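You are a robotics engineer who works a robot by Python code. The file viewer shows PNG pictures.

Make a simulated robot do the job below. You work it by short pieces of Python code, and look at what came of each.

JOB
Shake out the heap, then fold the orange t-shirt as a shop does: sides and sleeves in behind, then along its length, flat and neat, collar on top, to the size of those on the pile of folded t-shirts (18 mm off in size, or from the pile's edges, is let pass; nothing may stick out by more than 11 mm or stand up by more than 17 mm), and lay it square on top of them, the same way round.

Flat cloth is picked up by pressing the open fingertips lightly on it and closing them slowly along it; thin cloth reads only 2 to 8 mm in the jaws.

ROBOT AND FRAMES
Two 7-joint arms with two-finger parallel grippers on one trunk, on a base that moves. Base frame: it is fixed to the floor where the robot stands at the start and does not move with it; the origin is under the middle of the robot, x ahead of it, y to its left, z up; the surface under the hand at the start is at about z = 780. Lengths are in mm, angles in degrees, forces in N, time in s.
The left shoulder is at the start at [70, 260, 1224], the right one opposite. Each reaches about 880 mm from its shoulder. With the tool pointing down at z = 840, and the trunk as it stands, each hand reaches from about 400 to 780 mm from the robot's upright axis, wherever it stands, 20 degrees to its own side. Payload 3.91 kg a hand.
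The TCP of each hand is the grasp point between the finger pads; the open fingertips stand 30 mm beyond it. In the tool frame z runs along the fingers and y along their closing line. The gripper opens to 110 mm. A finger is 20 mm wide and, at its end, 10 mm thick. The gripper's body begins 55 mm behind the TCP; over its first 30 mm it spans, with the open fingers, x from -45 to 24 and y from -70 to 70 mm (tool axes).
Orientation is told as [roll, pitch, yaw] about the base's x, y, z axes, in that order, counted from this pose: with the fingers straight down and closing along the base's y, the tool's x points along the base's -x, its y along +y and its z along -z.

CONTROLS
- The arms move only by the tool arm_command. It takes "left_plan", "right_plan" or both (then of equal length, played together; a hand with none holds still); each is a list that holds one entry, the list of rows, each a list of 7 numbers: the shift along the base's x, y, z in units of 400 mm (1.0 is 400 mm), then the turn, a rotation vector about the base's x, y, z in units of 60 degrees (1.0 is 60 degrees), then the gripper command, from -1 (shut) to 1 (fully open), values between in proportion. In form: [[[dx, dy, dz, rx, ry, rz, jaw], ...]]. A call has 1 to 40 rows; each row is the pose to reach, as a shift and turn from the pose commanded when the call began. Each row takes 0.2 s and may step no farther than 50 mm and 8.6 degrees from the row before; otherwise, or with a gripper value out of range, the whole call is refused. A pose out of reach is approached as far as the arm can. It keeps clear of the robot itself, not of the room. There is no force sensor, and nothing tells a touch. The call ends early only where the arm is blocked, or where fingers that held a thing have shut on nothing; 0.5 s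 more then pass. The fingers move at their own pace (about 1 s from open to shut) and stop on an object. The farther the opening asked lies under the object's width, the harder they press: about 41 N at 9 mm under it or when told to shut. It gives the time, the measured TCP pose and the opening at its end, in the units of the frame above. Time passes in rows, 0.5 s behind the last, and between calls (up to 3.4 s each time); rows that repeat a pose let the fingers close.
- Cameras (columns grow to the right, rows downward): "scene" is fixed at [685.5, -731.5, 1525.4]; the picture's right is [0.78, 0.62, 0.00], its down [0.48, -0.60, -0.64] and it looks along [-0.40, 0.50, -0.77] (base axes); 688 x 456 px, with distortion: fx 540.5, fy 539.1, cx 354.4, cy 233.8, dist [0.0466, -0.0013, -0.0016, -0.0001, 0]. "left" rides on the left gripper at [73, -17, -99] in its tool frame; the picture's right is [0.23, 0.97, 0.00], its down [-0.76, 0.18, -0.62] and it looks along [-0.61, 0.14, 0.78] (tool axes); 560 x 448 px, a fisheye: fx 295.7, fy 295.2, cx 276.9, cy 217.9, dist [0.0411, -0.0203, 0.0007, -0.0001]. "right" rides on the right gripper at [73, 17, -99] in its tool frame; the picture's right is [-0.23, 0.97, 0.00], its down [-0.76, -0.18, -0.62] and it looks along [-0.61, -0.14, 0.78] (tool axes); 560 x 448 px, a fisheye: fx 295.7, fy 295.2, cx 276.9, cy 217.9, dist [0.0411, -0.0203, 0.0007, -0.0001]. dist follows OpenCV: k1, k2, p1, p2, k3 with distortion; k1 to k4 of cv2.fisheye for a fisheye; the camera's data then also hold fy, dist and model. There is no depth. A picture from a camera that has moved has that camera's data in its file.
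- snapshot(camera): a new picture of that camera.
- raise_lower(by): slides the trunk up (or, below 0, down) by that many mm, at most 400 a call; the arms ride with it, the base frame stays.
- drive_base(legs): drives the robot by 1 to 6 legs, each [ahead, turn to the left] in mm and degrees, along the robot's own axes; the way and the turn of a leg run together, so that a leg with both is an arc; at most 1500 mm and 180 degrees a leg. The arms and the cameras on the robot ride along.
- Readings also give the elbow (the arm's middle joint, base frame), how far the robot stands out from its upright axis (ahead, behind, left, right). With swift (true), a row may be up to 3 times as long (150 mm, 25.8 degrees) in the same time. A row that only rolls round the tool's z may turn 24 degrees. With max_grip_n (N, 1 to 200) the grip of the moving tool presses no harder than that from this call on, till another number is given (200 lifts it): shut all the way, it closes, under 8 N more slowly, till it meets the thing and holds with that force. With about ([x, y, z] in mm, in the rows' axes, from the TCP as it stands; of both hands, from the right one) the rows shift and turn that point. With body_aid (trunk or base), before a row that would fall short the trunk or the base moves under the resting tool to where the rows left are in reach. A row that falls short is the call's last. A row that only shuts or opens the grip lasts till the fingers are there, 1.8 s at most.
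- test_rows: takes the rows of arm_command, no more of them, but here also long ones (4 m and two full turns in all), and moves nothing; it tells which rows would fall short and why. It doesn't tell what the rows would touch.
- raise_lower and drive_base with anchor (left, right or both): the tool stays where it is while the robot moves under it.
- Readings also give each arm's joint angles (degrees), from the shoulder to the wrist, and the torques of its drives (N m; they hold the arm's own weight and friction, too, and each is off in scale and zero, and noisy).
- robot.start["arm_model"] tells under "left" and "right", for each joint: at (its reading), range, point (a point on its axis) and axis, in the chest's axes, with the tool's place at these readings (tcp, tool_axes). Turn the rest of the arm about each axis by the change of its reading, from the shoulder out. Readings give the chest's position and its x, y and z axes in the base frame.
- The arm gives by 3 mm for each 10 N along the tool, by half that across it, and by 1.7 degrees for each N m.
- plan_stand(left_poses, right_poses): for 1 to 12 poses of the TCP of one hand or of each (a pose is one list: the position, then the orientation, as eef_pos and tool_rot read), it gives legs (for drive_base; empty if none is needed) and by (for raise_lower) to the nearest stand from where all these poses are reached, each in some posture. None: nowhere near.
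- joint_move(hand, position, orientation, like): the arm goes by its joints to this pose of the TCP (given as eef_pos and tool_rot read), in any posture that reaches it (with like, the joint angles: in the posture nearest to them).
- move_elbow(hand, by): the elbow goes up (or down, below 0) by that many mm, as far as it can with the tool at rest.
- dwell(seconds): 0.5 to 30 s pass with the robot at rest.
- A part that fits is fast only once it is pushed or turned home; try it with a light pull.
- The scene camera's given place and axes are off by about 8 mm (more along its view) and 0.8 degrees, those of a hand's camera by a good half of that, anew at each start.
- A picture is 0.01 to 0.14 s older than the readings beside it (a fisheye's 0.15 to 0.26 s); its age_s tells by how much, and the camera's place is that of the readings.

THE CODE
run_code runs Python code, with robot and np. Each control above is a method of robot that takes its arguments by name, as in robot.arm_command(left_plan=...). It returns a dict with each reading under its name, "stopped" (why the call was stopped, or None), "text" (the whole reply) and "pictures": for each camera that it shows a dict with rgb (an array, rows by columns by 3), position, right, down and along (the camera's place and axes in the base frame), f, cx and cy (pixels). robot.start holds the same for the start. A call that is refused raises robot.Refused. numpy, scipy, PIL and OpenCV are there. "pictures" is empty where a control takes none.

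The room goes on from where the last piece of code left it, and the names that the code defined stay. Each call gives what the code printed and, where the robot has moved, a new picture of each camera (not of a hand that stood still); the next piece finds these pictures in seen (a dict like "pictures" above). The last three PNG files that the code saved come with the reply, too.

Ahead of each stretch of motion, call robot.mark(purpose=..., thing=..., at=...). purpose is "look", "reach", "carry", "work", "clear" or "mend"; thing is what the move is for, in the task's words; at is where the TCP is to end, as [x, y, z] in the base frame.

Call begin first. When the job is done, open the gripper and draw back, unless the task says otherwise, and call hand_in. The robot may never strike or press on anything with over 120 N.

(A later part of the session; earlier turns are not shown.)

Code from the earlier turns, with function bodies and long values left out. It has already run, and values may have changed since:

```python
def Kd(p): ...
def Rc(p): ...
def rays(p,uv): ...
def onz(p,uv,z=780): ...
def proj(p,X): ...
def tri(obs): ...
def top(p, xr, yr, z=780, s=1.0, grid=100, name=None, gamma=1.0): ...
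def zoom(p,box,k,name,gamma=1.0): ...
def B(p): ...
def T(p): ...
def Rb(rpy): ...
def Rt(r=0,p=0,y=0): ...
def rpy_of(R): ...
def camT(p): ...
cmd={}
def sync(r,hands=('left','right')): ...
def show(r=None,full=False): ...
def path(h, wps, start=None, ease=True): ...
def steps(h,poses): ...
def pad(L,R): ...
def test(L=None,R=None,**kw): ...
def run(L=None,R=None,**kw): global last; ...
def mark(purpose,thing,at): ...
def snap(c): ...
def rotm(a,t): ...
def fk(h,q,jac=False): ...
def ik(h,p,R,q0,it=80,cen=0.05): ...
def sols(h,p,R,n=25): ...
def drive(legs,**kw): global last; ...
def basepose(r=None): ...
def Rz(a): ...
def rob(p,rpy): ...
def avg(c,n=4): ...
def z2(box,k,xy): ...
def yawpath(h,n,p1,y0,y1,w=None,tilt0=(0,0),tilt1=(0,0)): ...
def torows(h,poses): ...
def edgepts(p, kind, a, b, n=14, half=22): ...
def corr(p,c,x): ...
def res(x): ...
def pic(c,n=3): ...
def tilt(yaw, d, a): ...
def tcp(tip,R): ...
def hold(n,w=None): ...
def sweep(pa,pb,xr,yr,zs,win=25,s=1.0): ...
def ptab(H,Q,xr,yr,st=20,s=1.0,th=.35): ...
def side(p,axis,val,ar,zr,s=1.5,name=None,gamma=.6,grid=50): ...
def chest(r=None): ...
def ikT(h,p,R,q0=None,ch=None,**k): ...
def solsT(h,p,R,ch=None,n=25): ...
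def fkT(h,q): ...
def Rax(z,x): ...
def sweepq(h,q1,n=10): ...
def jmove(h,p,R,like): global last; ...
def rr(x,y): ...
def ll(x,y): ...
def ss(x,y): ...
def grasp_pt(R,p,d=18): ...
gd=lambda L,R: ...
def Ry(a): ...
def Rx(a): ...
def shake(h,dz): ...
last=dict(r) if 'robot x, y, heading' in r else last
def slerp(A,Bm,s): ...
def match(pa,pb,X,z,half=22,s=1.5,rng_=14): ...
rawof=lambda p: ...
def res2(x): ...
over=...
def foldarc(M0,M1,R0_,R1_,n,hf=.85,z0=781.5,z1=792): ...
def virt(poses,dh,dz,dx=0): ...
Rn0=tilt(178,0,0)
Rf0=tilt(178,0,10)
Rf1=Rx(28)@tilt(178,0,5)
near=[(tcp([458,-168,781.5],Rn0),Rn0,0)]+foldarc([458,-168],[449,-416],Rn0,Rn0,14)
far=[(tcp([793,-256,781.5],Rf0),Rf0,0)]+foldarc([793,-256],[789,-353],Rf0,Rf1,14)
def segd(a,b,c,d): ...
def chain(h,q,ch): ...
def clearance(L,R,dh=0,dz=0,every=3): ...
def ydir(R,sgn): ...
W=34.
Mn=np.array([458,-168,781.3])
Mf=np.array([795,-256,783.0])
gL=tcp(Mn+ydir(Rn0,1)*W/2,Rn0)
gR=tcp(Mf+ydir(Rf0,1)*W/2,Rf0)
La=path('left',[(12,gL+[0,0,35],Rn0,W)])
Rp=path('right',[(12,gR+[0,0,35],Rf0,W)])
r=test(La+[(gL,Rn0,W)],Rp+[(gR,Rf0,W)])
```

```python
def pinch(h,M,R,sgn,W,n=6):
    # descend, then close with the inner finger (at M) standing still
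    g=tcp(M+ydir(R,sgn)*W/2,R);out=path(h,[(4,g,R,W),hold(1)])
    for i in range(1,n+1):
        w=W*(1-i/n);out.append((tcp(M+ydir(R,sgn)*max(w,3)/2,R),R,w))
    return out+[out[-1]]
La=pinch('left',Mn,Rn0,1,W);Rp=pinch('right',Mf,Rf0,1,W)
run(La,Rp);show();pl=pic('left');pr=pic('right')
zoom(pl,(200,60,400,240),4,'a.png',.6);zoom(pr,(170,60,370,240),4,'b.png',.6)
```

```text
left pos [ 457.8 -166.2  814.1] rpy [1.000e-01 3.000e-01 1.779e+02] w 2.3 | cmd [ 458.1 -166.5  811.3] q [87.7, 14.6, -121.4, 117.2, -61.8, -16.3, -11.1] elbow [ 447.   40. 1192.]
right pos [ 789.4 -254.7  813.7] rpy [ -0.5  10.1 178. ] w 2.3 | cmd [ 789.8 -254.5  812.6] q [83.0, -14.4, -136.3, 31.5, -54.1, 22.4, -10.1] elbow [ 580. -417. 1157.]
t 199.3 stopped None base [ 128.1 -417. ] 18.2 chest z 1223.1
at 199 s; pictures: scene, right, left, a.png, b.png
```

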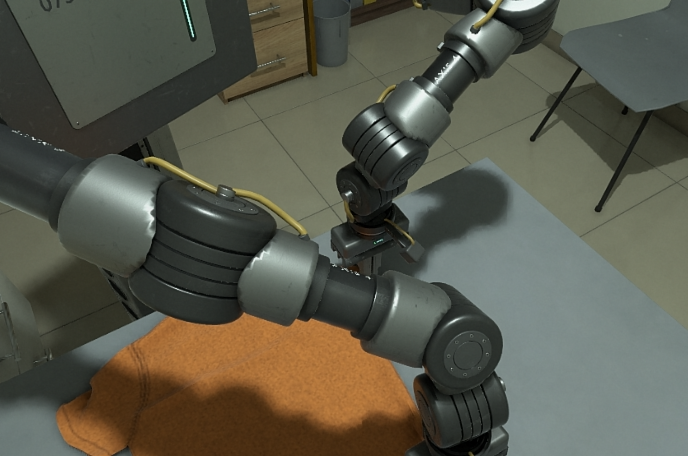

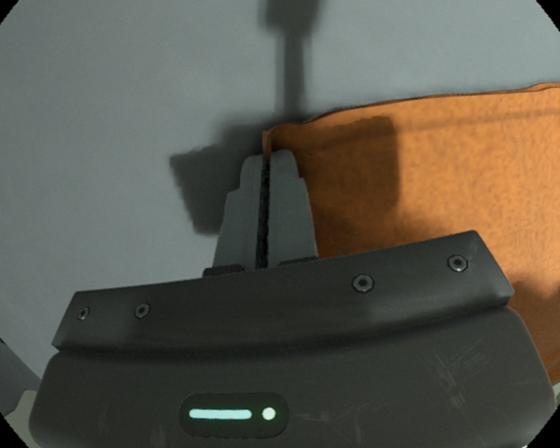

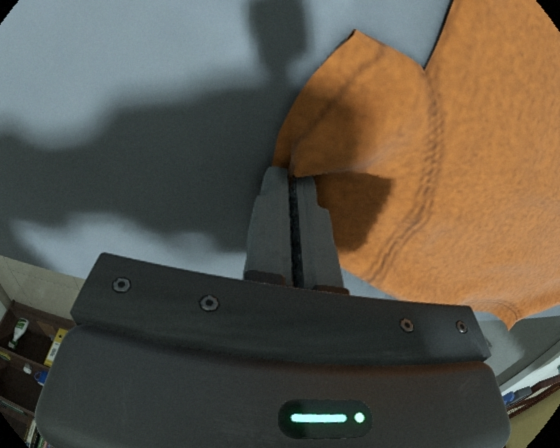

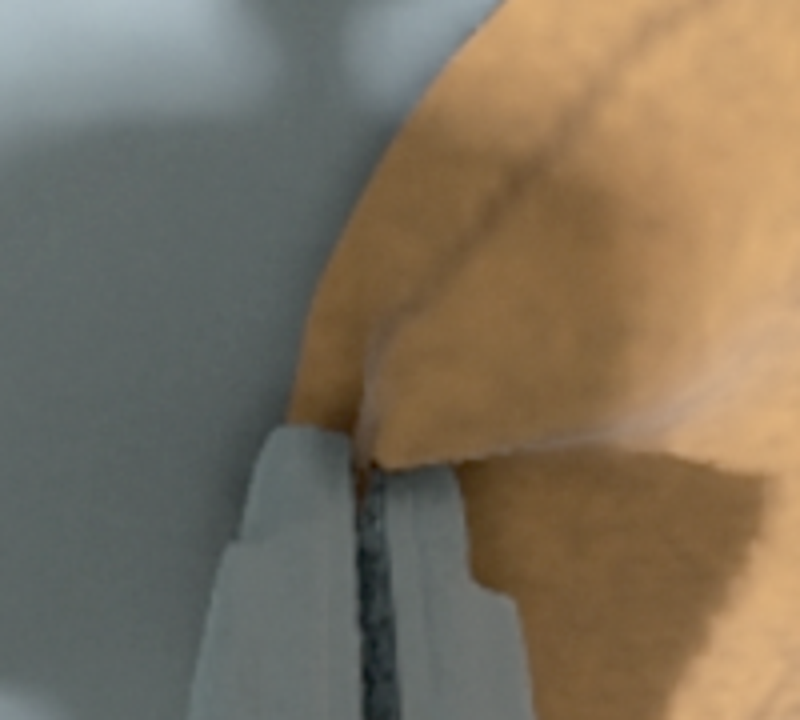

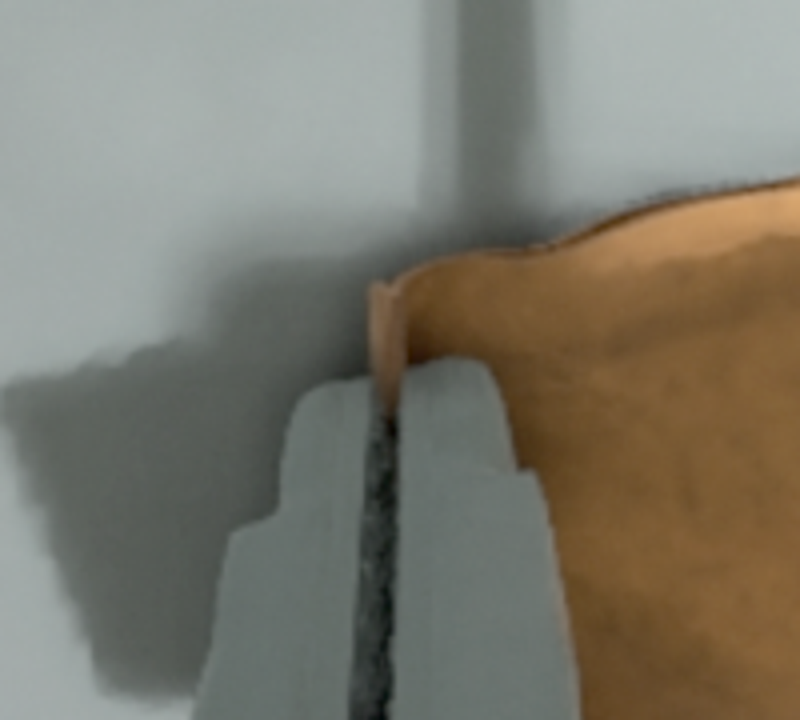

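```python
Rn1=Rx(-8)@Rn0
near=foldarc([458,-166.5],[449,-412],Rn0,Rn1,18,z0=783,z1=794);far=foldarc([795,-254.5],[792,-352],Rf0,Rf1,18,z0=784,z1=796)
r=test(near,far)
if 'short' not in r['text']:
    mark('work','fold the left side and sleeve in',near[-1][0]);run(near,far);show()
    pl=pic('left');pr=pic('right');ps=pic('scene')
    top(ps,(310,870),(-600,-200),z=787,s=1.7,grid=50,name='a.png',gamma=.8)
    top(pl,(310,600),(-600,-200),z=787,s=2.2,grid=50,name='b.png',gamma=.7)
    top(pr,(600,870),(-600,-200),z=787,s=2.2,grid=50,name='c.png',gamma=.7);
```

```text
left 18 max step (np.float64(33.6), np.float64(0.7))
right 18 max step (np.float64(14.8), np.float64(2.5))
every row is in reach
left pos [ 448.6 -408.8  823.9] rpy [  8.1   0.3 177.9] w 2.3 | cmd [ 449.  -407.8  823.7] q [84.7, -16.5, -115.4, 103.8, -59.7, -12.1, 7.5] elbow [ 492. -161. 1179.]
right pos [ 789.7 -367.3  821.7] rpy [-28.4   3.4 175.8] w 2.3 | cmd [ 789.4 -366.   822.4] q [81.3, 27.1, -111.5, 74.3, -35.5, 5.4, -18.9] elbow [ 650. -669. 1161.]
t 203.4 stopped None base [ 128.1 -417. ] 18.2 chest z 1225.6
at 203 s; pictures: scene, right, left, a.png, b.png, c.png
```

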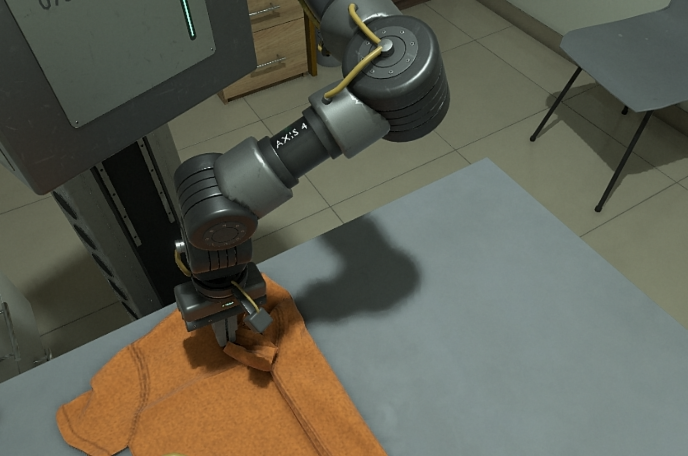

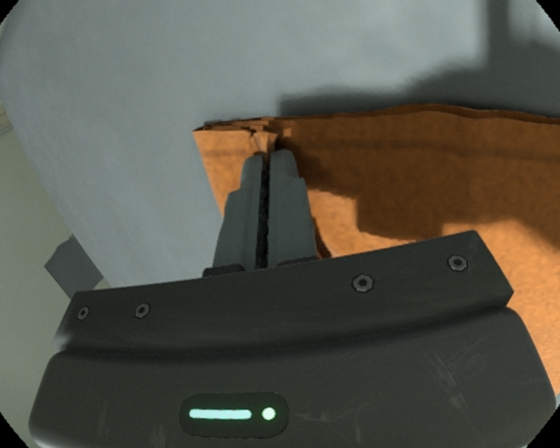

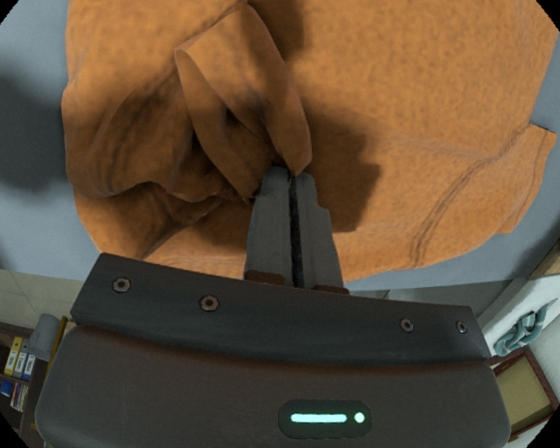

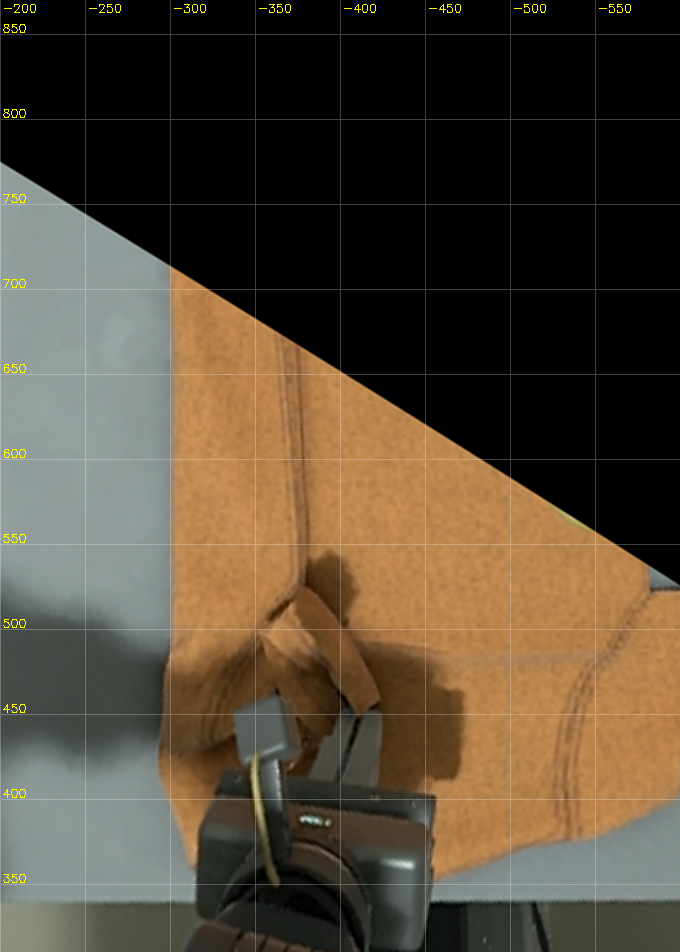

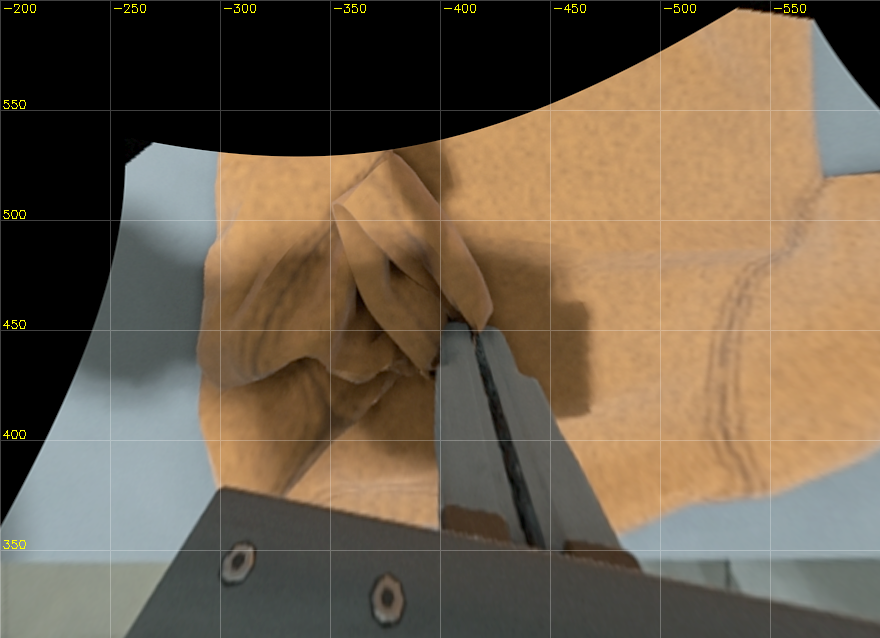

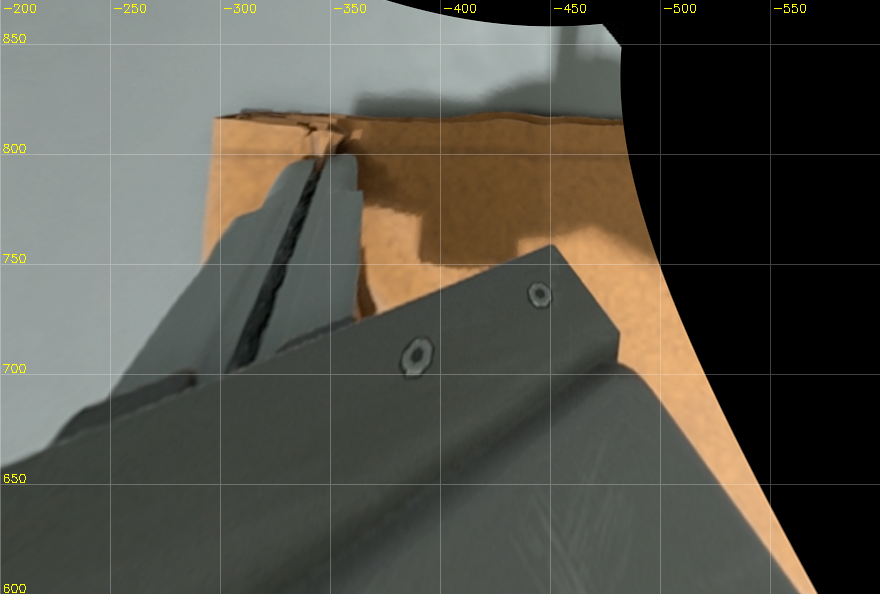

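```python
zoom(pl,(40,0,340,270),4,'a.png',.6);zoom(ps,(170,260,340,410),6,'b.png',.7);zoom(pr,(180,100,330,260),6,'c.png',.6)
```

```text
at 203 s; pictures: a.png, b.png, c.png
```

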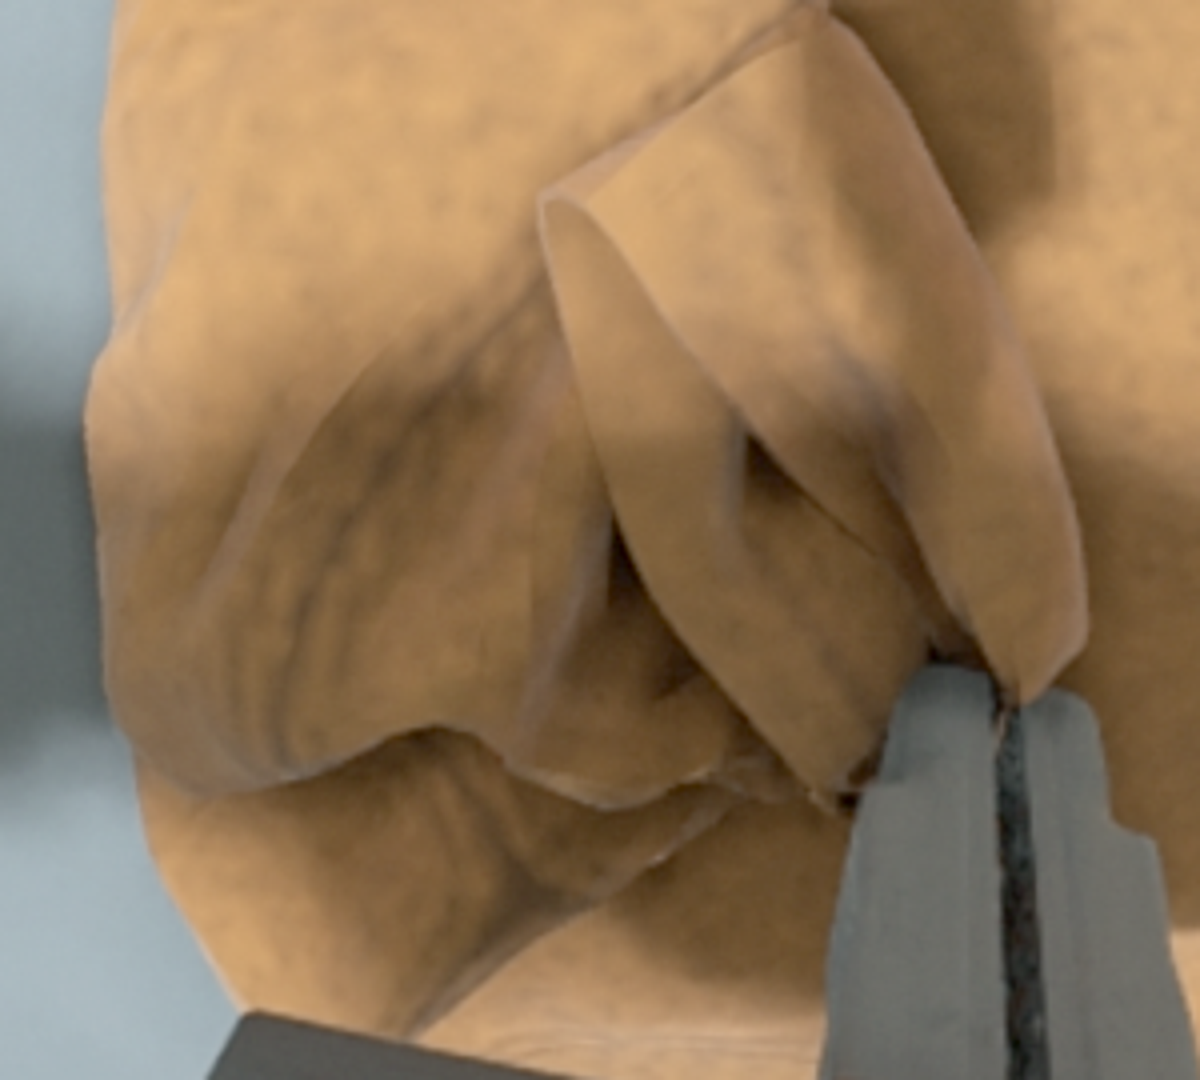

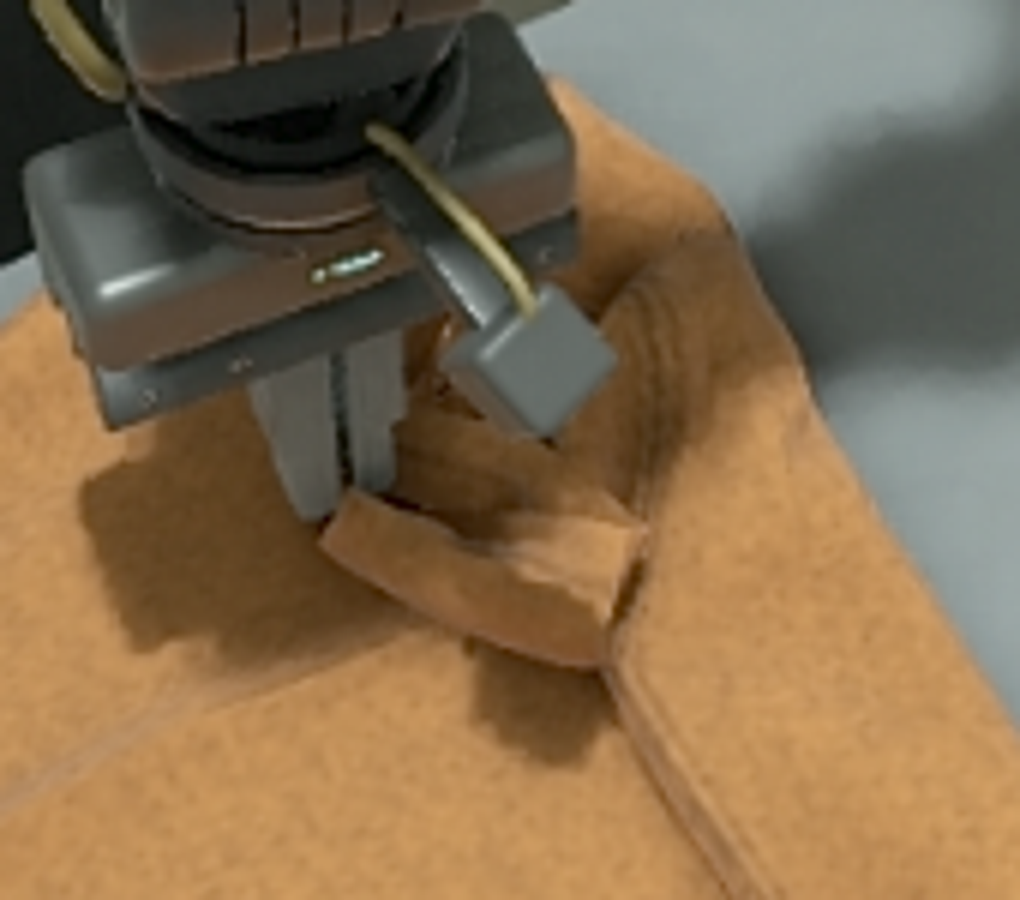

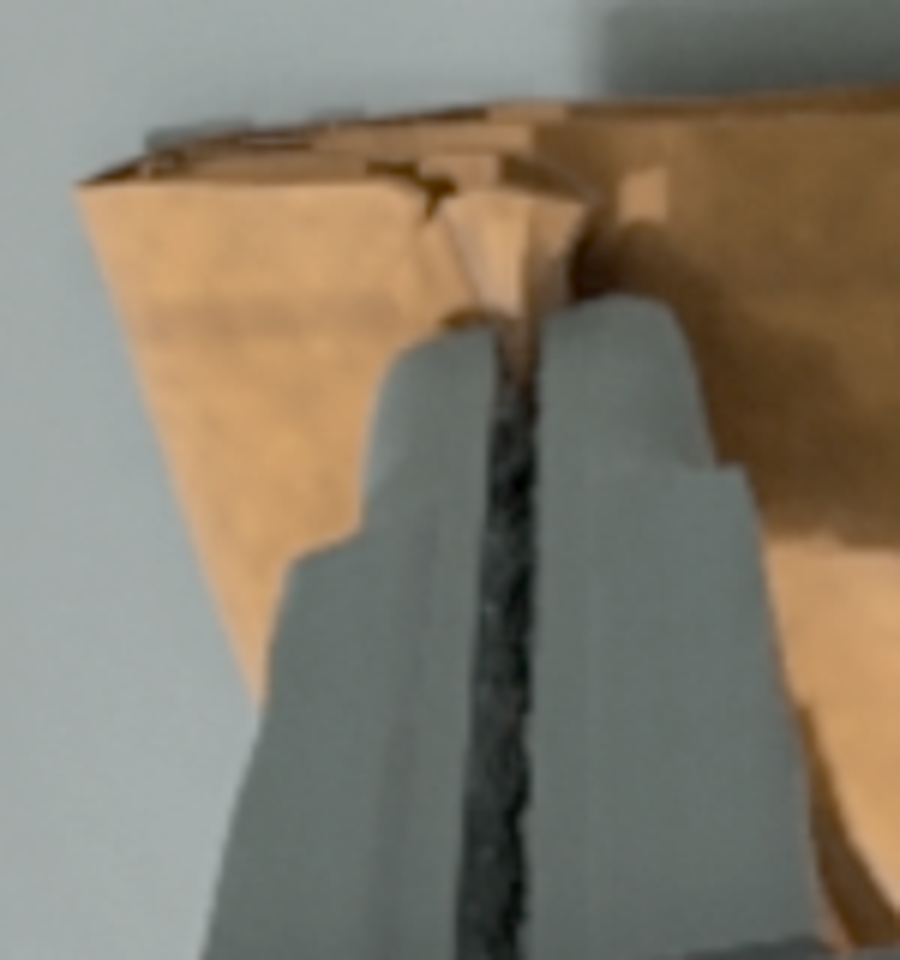

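```python
pL=cmd['left'][0]+[-13,2,0];pR=cmd['right'][0]+[0,-12,-1]
La=path('left',[(4,pL,None,0),hold(3,22)]);Rp=path('right',[(4,pR,None,0),hold(3,20)])
Lb=path('left',[(3,pL+[0,-12,25],None,30),(6,[470,-375,930],tilt(178,0,0),40)],start=La[-1]);Rb2=path('right',[(3,pR+[0,-22,25],None,26),(6,[740,-480,930],tilt(178,0,0),40)],start=Rp[-1])
r=test(La+Lb,Rp+Rb2)
if 'short' not in r['text']:
    run(La,Rp);mark('clear','left side of the orange t-shirt',Lb[-1][0]);run(Lb,Rb2);show()
    pl=pic('left');pr=pic('right');ps=pic('scene')
    top(ps,(310,870),(-680,-200),z=787,s=1.7,grid=50,name='a.png',gamma=.8)
    top(pl,(310,600),(-600,-200),z=790,s=2.6,grid=50,name='b.png',gamma=.7)
    top(pr,(500,870),(-650,-200),z=787,s=2,grid=50,name='c.png',gamma=.7);
```

```text
left 16 max step (np.float64(22.4), np.float64(1.9))
right 16 max step (np.float64(28.5), np.float64(6.8))
every row is in reach
left pos [ 469.3 -376.1  930. ] rpy [0.000e+00 1.000e-01 1.779e+02] w 38.4 | cmd [ 470. -375.  930.] q [99.8, -15.5, -106.0, 109.4, -69.4, 2.8, 13.9] elbow [ 492. -156. 1278.]
right pos [ 740.6 -481.3  929.8] rpy [0.000e+00 1.000e-01 1.779e+02] w 39.7 | cmd [ 740. -480.  930.] q [101.7, 29.1, -118.1, 92.7, -67.2, 9.0, -6.8] elbow [ 651. -684. 1280.]
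t 208.1 stopped None base [ 128.1 -417. ] 18.2 chest z 1225.1
at 208 s; pictures: scene, right, left, a.png, b.png, c.png
```

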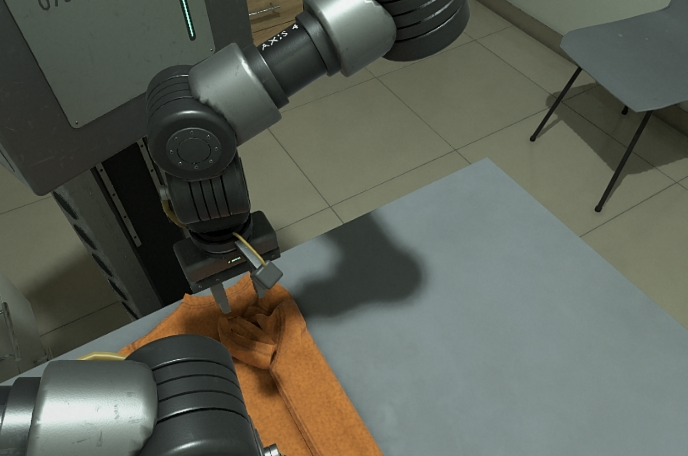

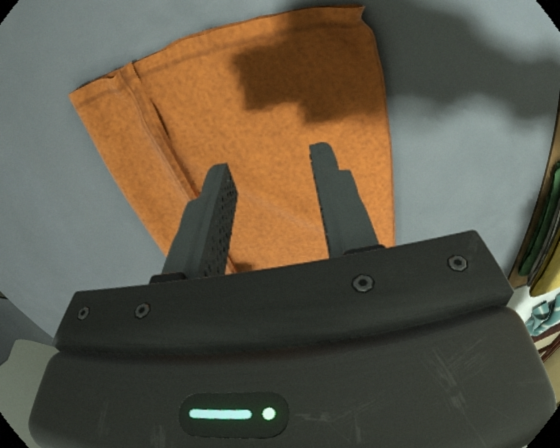

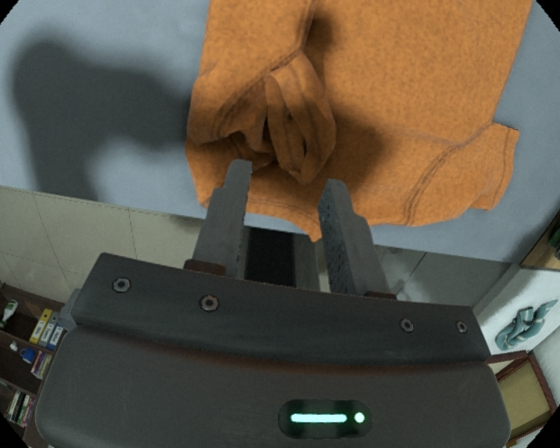

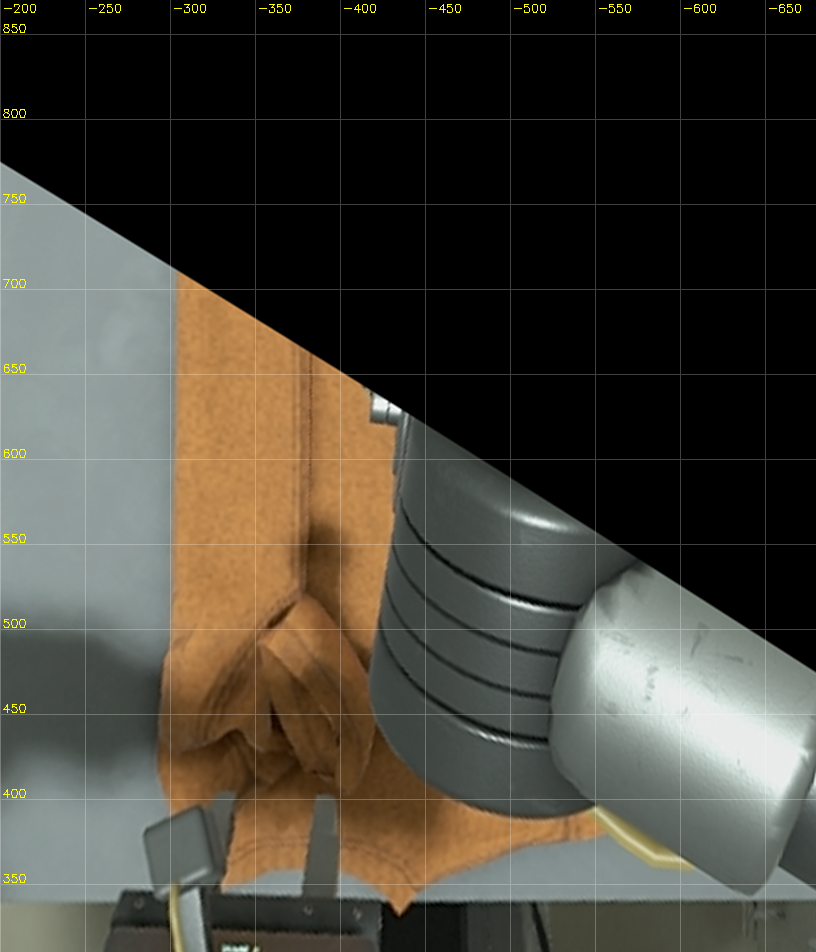

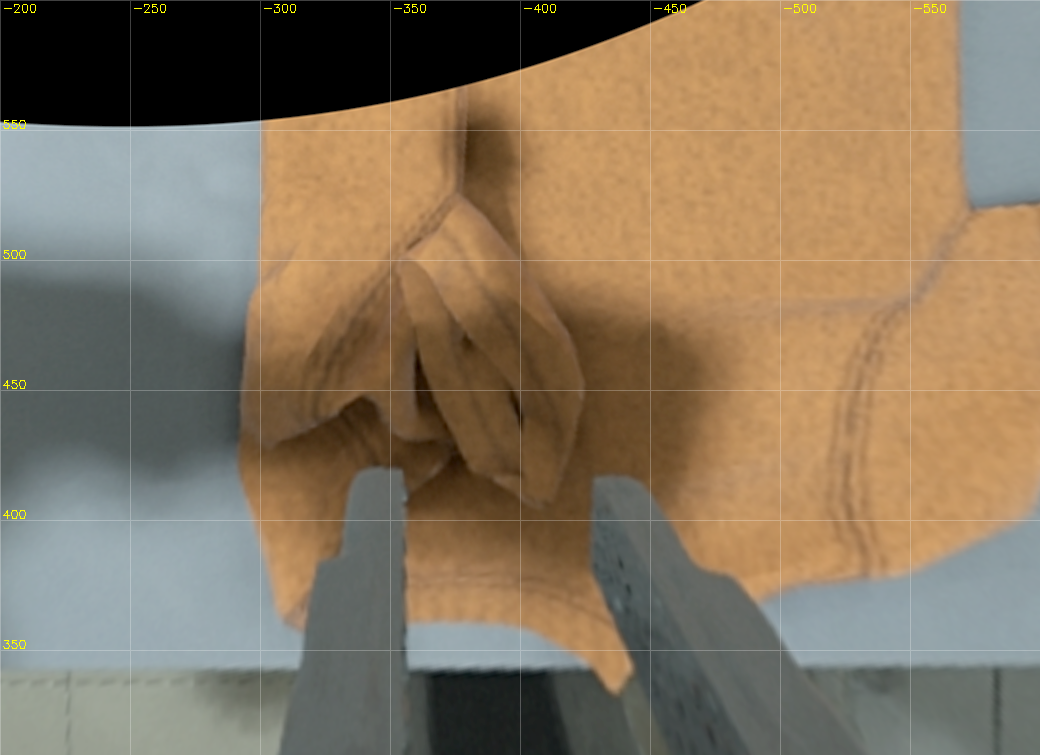

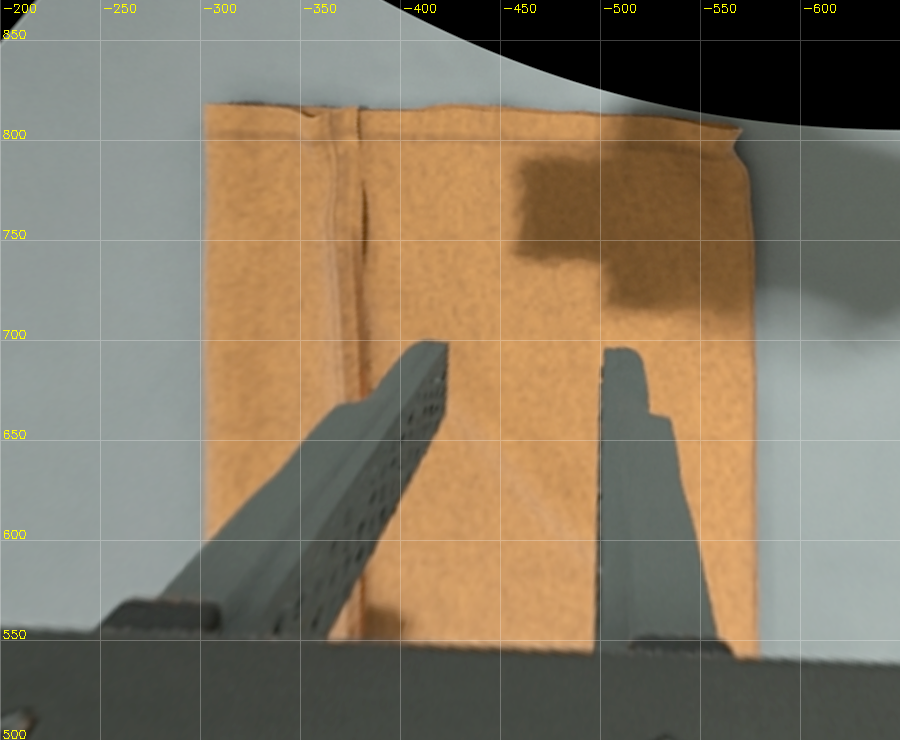

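```python
pl=pic('left',5);ps=pic('scene',5)
zoom(pl,(175,30,355,220),6,'a.png',.55);zoom(ps,(200,275,320,385),9,'b.png',.6)
H,Q=sweep(pl,ps,(390,540),(-430,-280),np.arange(780,835,1.),15,s=1.5);ptab(H,Q,(390,540),(-430,-280),10,1.5,.45)
```

```text
-285  -295  -305  -315  -325  -335  -345  -355  -365  -375  -385  -395  -405  -415  -425
  535   780   780   793   793   787   785   784   784   787   786   780   780   780   780   789
  525   780     .   793   794   788   788   786   786   813   793   791   781   780   780     .
  515   810   831   794   796   798   791   791   810   808   807   789   785   782   780     .
  505   783   825   803   803   798   798   794   809   810   803   801   787   784   780     .
  495   784   802   799   800   797   795   790   834   808   803   801   804   787   787     .
  485   790   792   815   796   819   798   790   803   804   802   800   802   790   789     .
  475   780   825   815   799   813   798   812   802   802   800   798   798   800   790     .
  465   780   812   827   801   807   797   806   799   799   799   801   805   798   797     .
  455   795   804   805   815   814   817   809   794   796   797   802   806     .   796   792
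  445   788   795   798   800   808   811   805   792   796   798   800   804     .   801   803
  435   785   829   790   796   802   796   794   796   797   798   800   799   798   799   797
  425   811   823   783   791   789   780     .   782   791   796   796   803   803   799   804
  415   788   810   780   780   791     .     .   780   792   791   800   798   797   795   793
  405   785   797   780   780   825   825     .   796   780   806     .   789   790   808   786
  395   783   780   780   809   813   817     .   780   804   787   780   780   803   807   780
at 208 s; pictures: a.png, b.png
```

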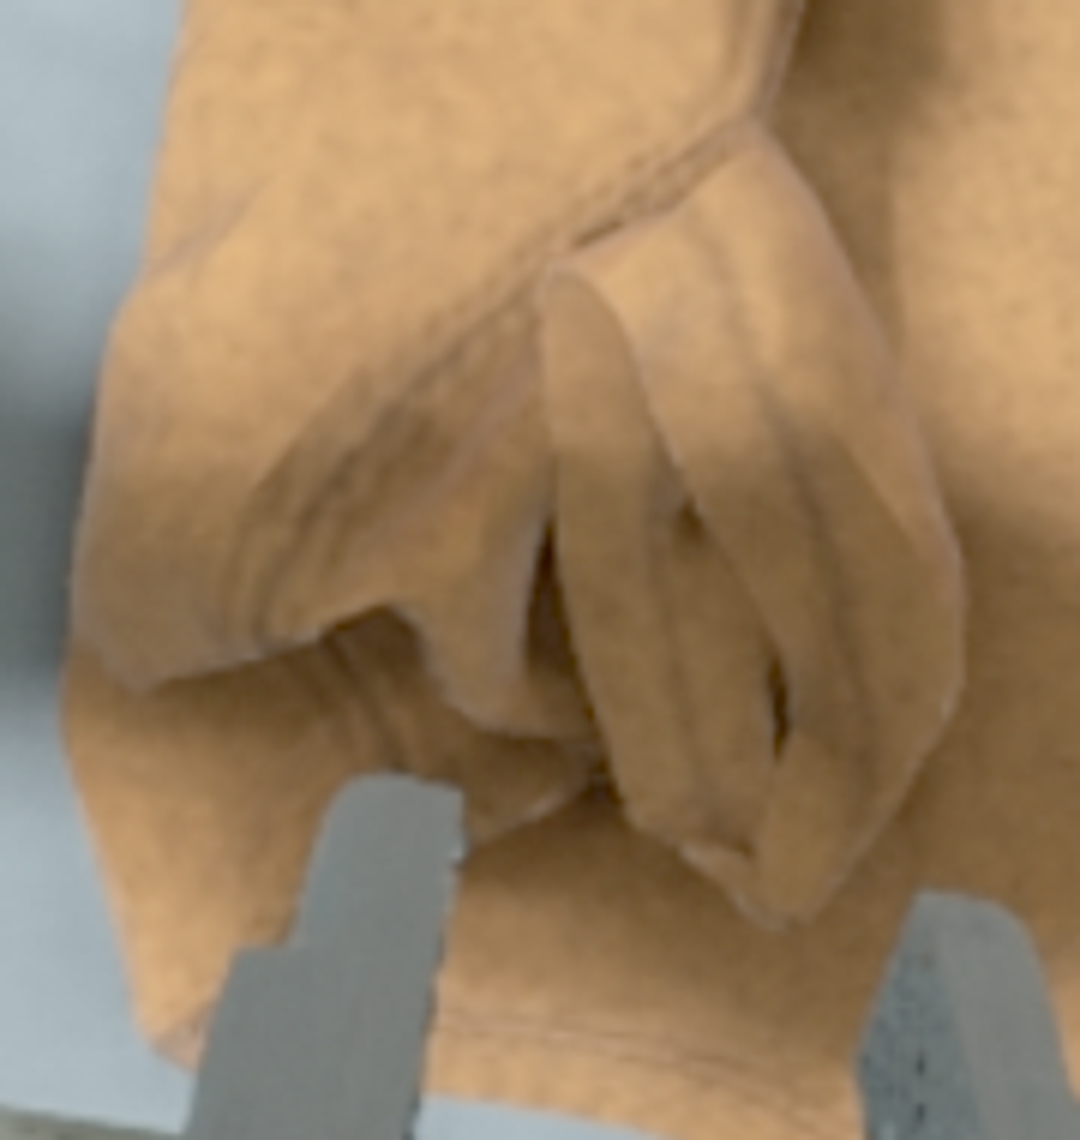

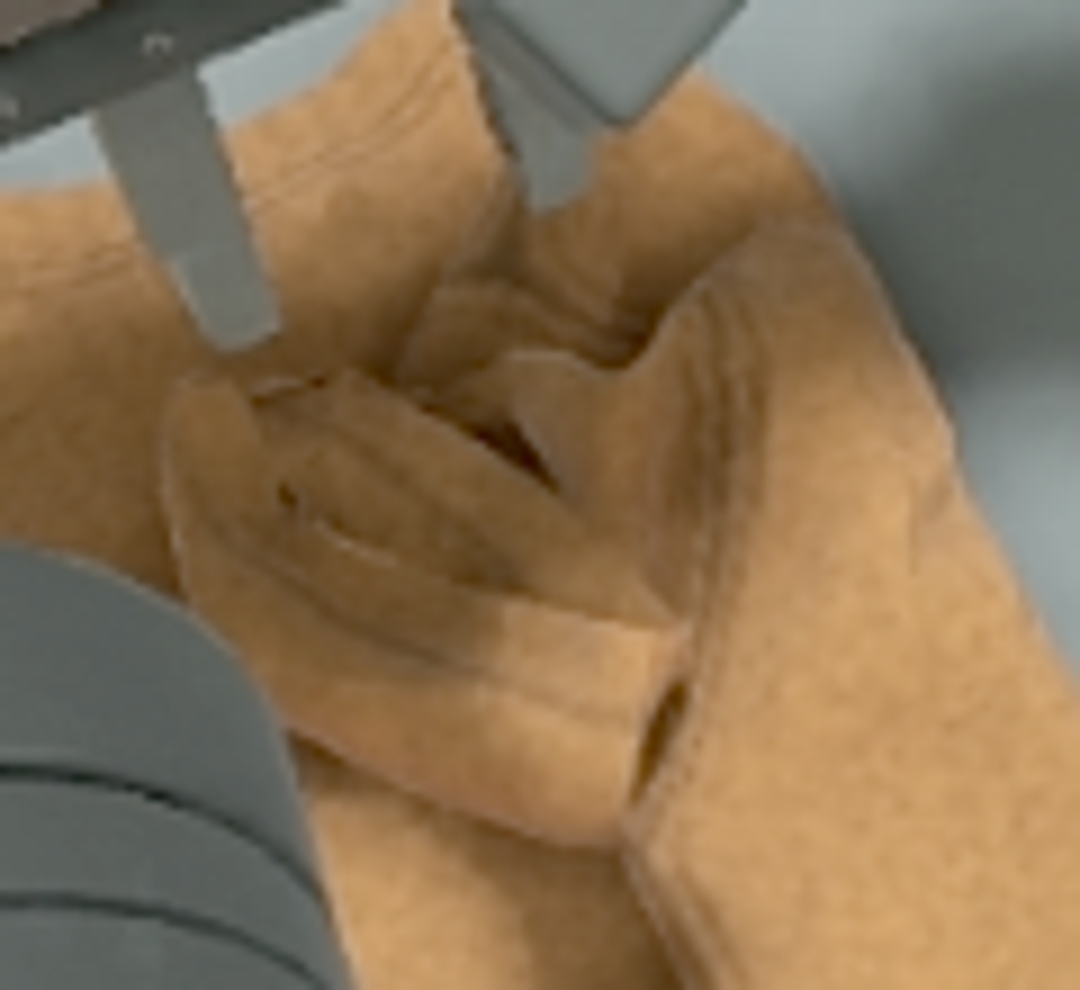

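```python
ll=lambda x,y:z2((175,30),6,(x,y));ss=lambda x,y:z2((200,275),9,(x,y))
for nm,a,b in(('lip top end',(625,818),(350,368)),('underarm corner',(548,265),(688,628)),('top corner',(780,920),(180,378)),('gap top',(550,520),(555,490)),('hump',(505,735),(515,355)),('notch',(390,605),(620,370)),('slit',(780,715),(288,492)),('armpit',(755,120),(625,835)),('seam end',(590,785),(405,375))):
    X,e=tri([(pl,ll(*a)),(ps,ss(*b))]);print(nm,np.round(X,1),e)
```

```text
lip top end [ 421.7 -379.8  794.5] [0.5, 0.5]
underarm corner [ 504.3 -354.2  808.7] [0.7, 0.7]
top corner [ 412.3 -405.7  800.8] [0.5, 0.5]
gap top [ 470.4 -361.1  808.5] [1.4, 1.4]
hump [ 441.3 -358.   809.5] [1.9, 1.9]
notch [ 454.8 -342.   808.1] [1.2, 1.2]
slit [ 445.1 -398.2  802.5] [2.2, 2.2]
armpit [ 525.6 -376.7  796. ] [1.4, 1.4]
seam end [ 427.9 -372.9  796.2] [0.5, 0.5]
at 208 s; pictures: none, as the robot has not moved
```

```python
sync(last)
Rg=tilt(190,0,0);M=np.array([493,-350,796.5]);W=30.
g=tcp(M+ydir(Rg,-1)*W/2,Rg)
La=path('left',[(6,g+[0,0,25],Rg,W),(3,g,None,W)])
for i in range(1,6):
    w=W*(1-i/5);La.append((tcp(M+ydir(Rg,-1)*(max(w,3)/2+i*.8),Rg),Rg,w))
La.append(La[-1])
r=test(La)
if 'short' not in r['text']:
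    mark('mend','left cuff of the orange t-shirt',g);run(La);show();pl=pic('left');zoom(pl,(180,60,400,260),5,'a.png',.55)
```

```text
left 15 max step (np.float64(18.8), np.float64(2.9))
every row is in reach
left pos [ 494.2 -355.3  826.8] rpy [-1.0e-01 -1.0e-01 -1.7e+02] w 2.5 | cmd [ 494.  -355.4  826.5] q [88.2, -14.5, -116.9, 98.3, -64.0, -5.3, 13.7] elbow [ 494. -146. 1198.]
right pos [ 740.7 -481.1  929.9] rpy [0.000e+00 1.000e-01 1.779e+02] w 39.7 | cmd [ 740.6 -481.3  929.8] q [101.8, 29.1, -118.1, 92.7, -67.3, 9.1, -6.8] elbow [ 650. -684. 1280.]
t 211.9 stopped None base [ 128.1 -417. ] 18.2 chest z 1223.9
at 212 s; pictures: scene, left, a.png
```

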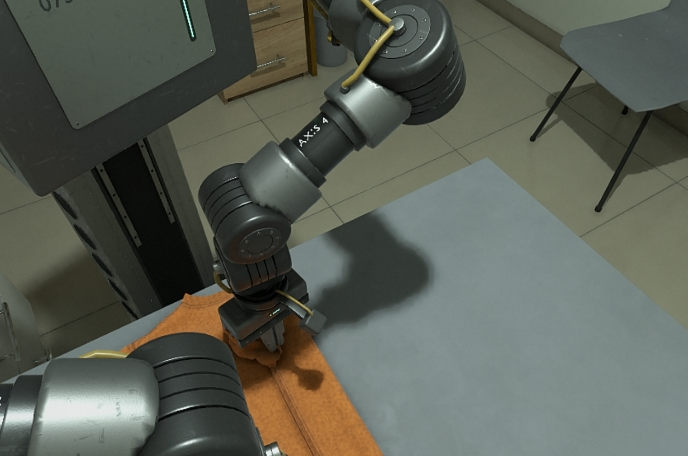

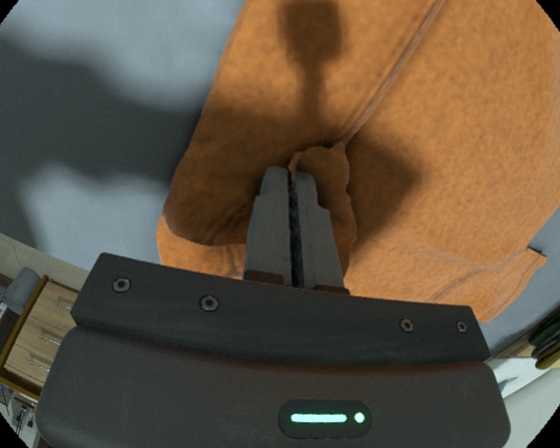

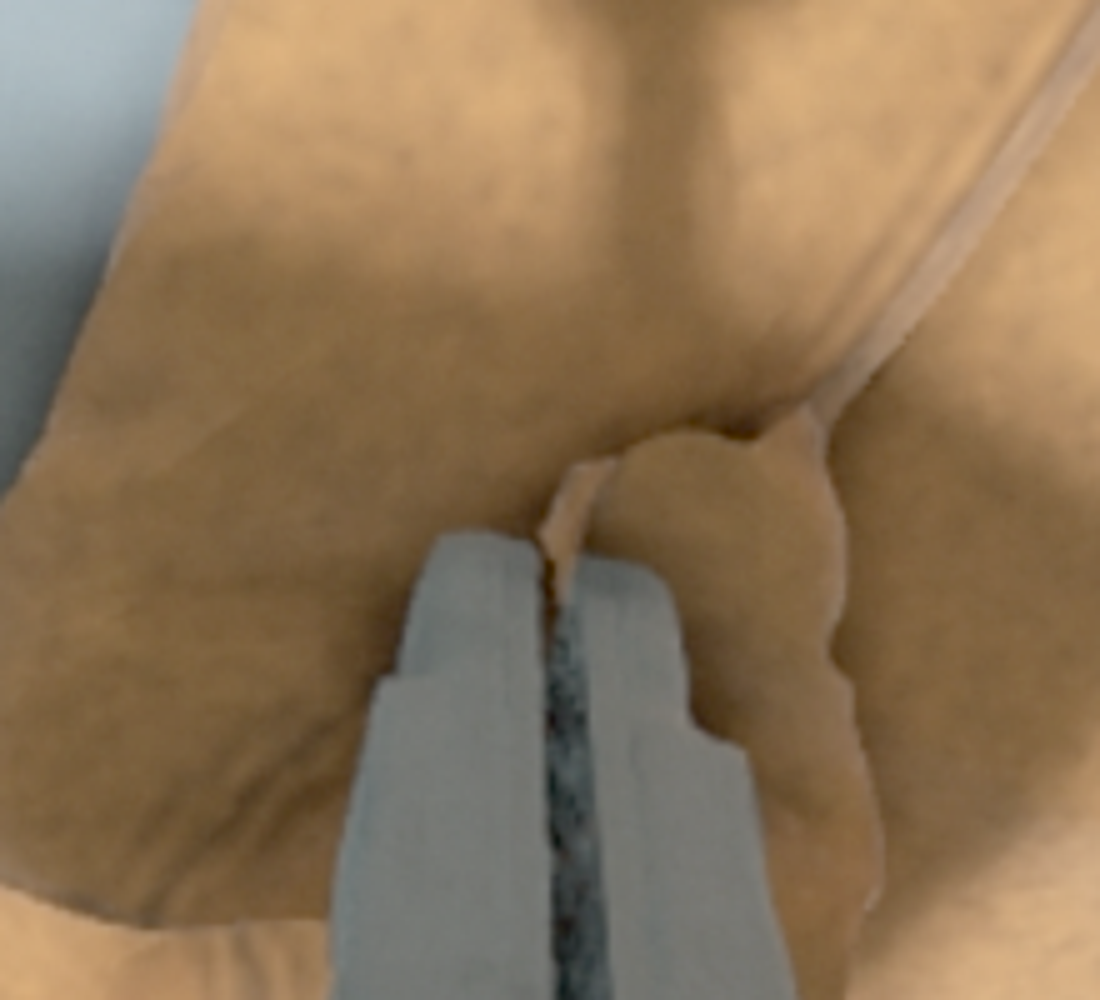

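```python
R1_=tilt(195,0,0)
La=path('left',[(4,tcp([503,-378,820],Rg),Rg,0),(5,tcp([516,-410,795],R1_),R1_,0)])
r=test(La)
if 'short' not in r['text']:
    run(La);show();pl=pic('left');ps=pic('scene');zoom(pl,(60,40,400,280),3,'a.png',.55);zoom(ps,(190,265,330,395),7,'b.png',.6)
```

```text
left 9 max step (np.float64(11.4), np.float64(1.5))
every row is in reach
left pos [ 516.  -409.7  825.6] rpy [-2.000e-01  1.000e-01 -1.652e+02] w 2.5 | cmd [ 516. -410.  825.] q [85.1, -21.8, -113.6, 85.0, -68.1, -2.7, 13.9] elbow [ 489. -196. 1182.]
right pos [ 740.6 -480.9  930.1] rpy [0.000e+00 1.000e-01 1.779e+02] w 39.7 | cmd [ 740.6 -481.3  929.8] q [101.9, 29.1, -118.0, 92.7, -67.3, 9.2, -6.8] elbow [ 650. -684. 1280.]
t 214.2 stopped None base [ 128.1 -417. ] 18.2 chest z 1223.1
at 214 s; pictures: scene, left, a.png, b.png
```

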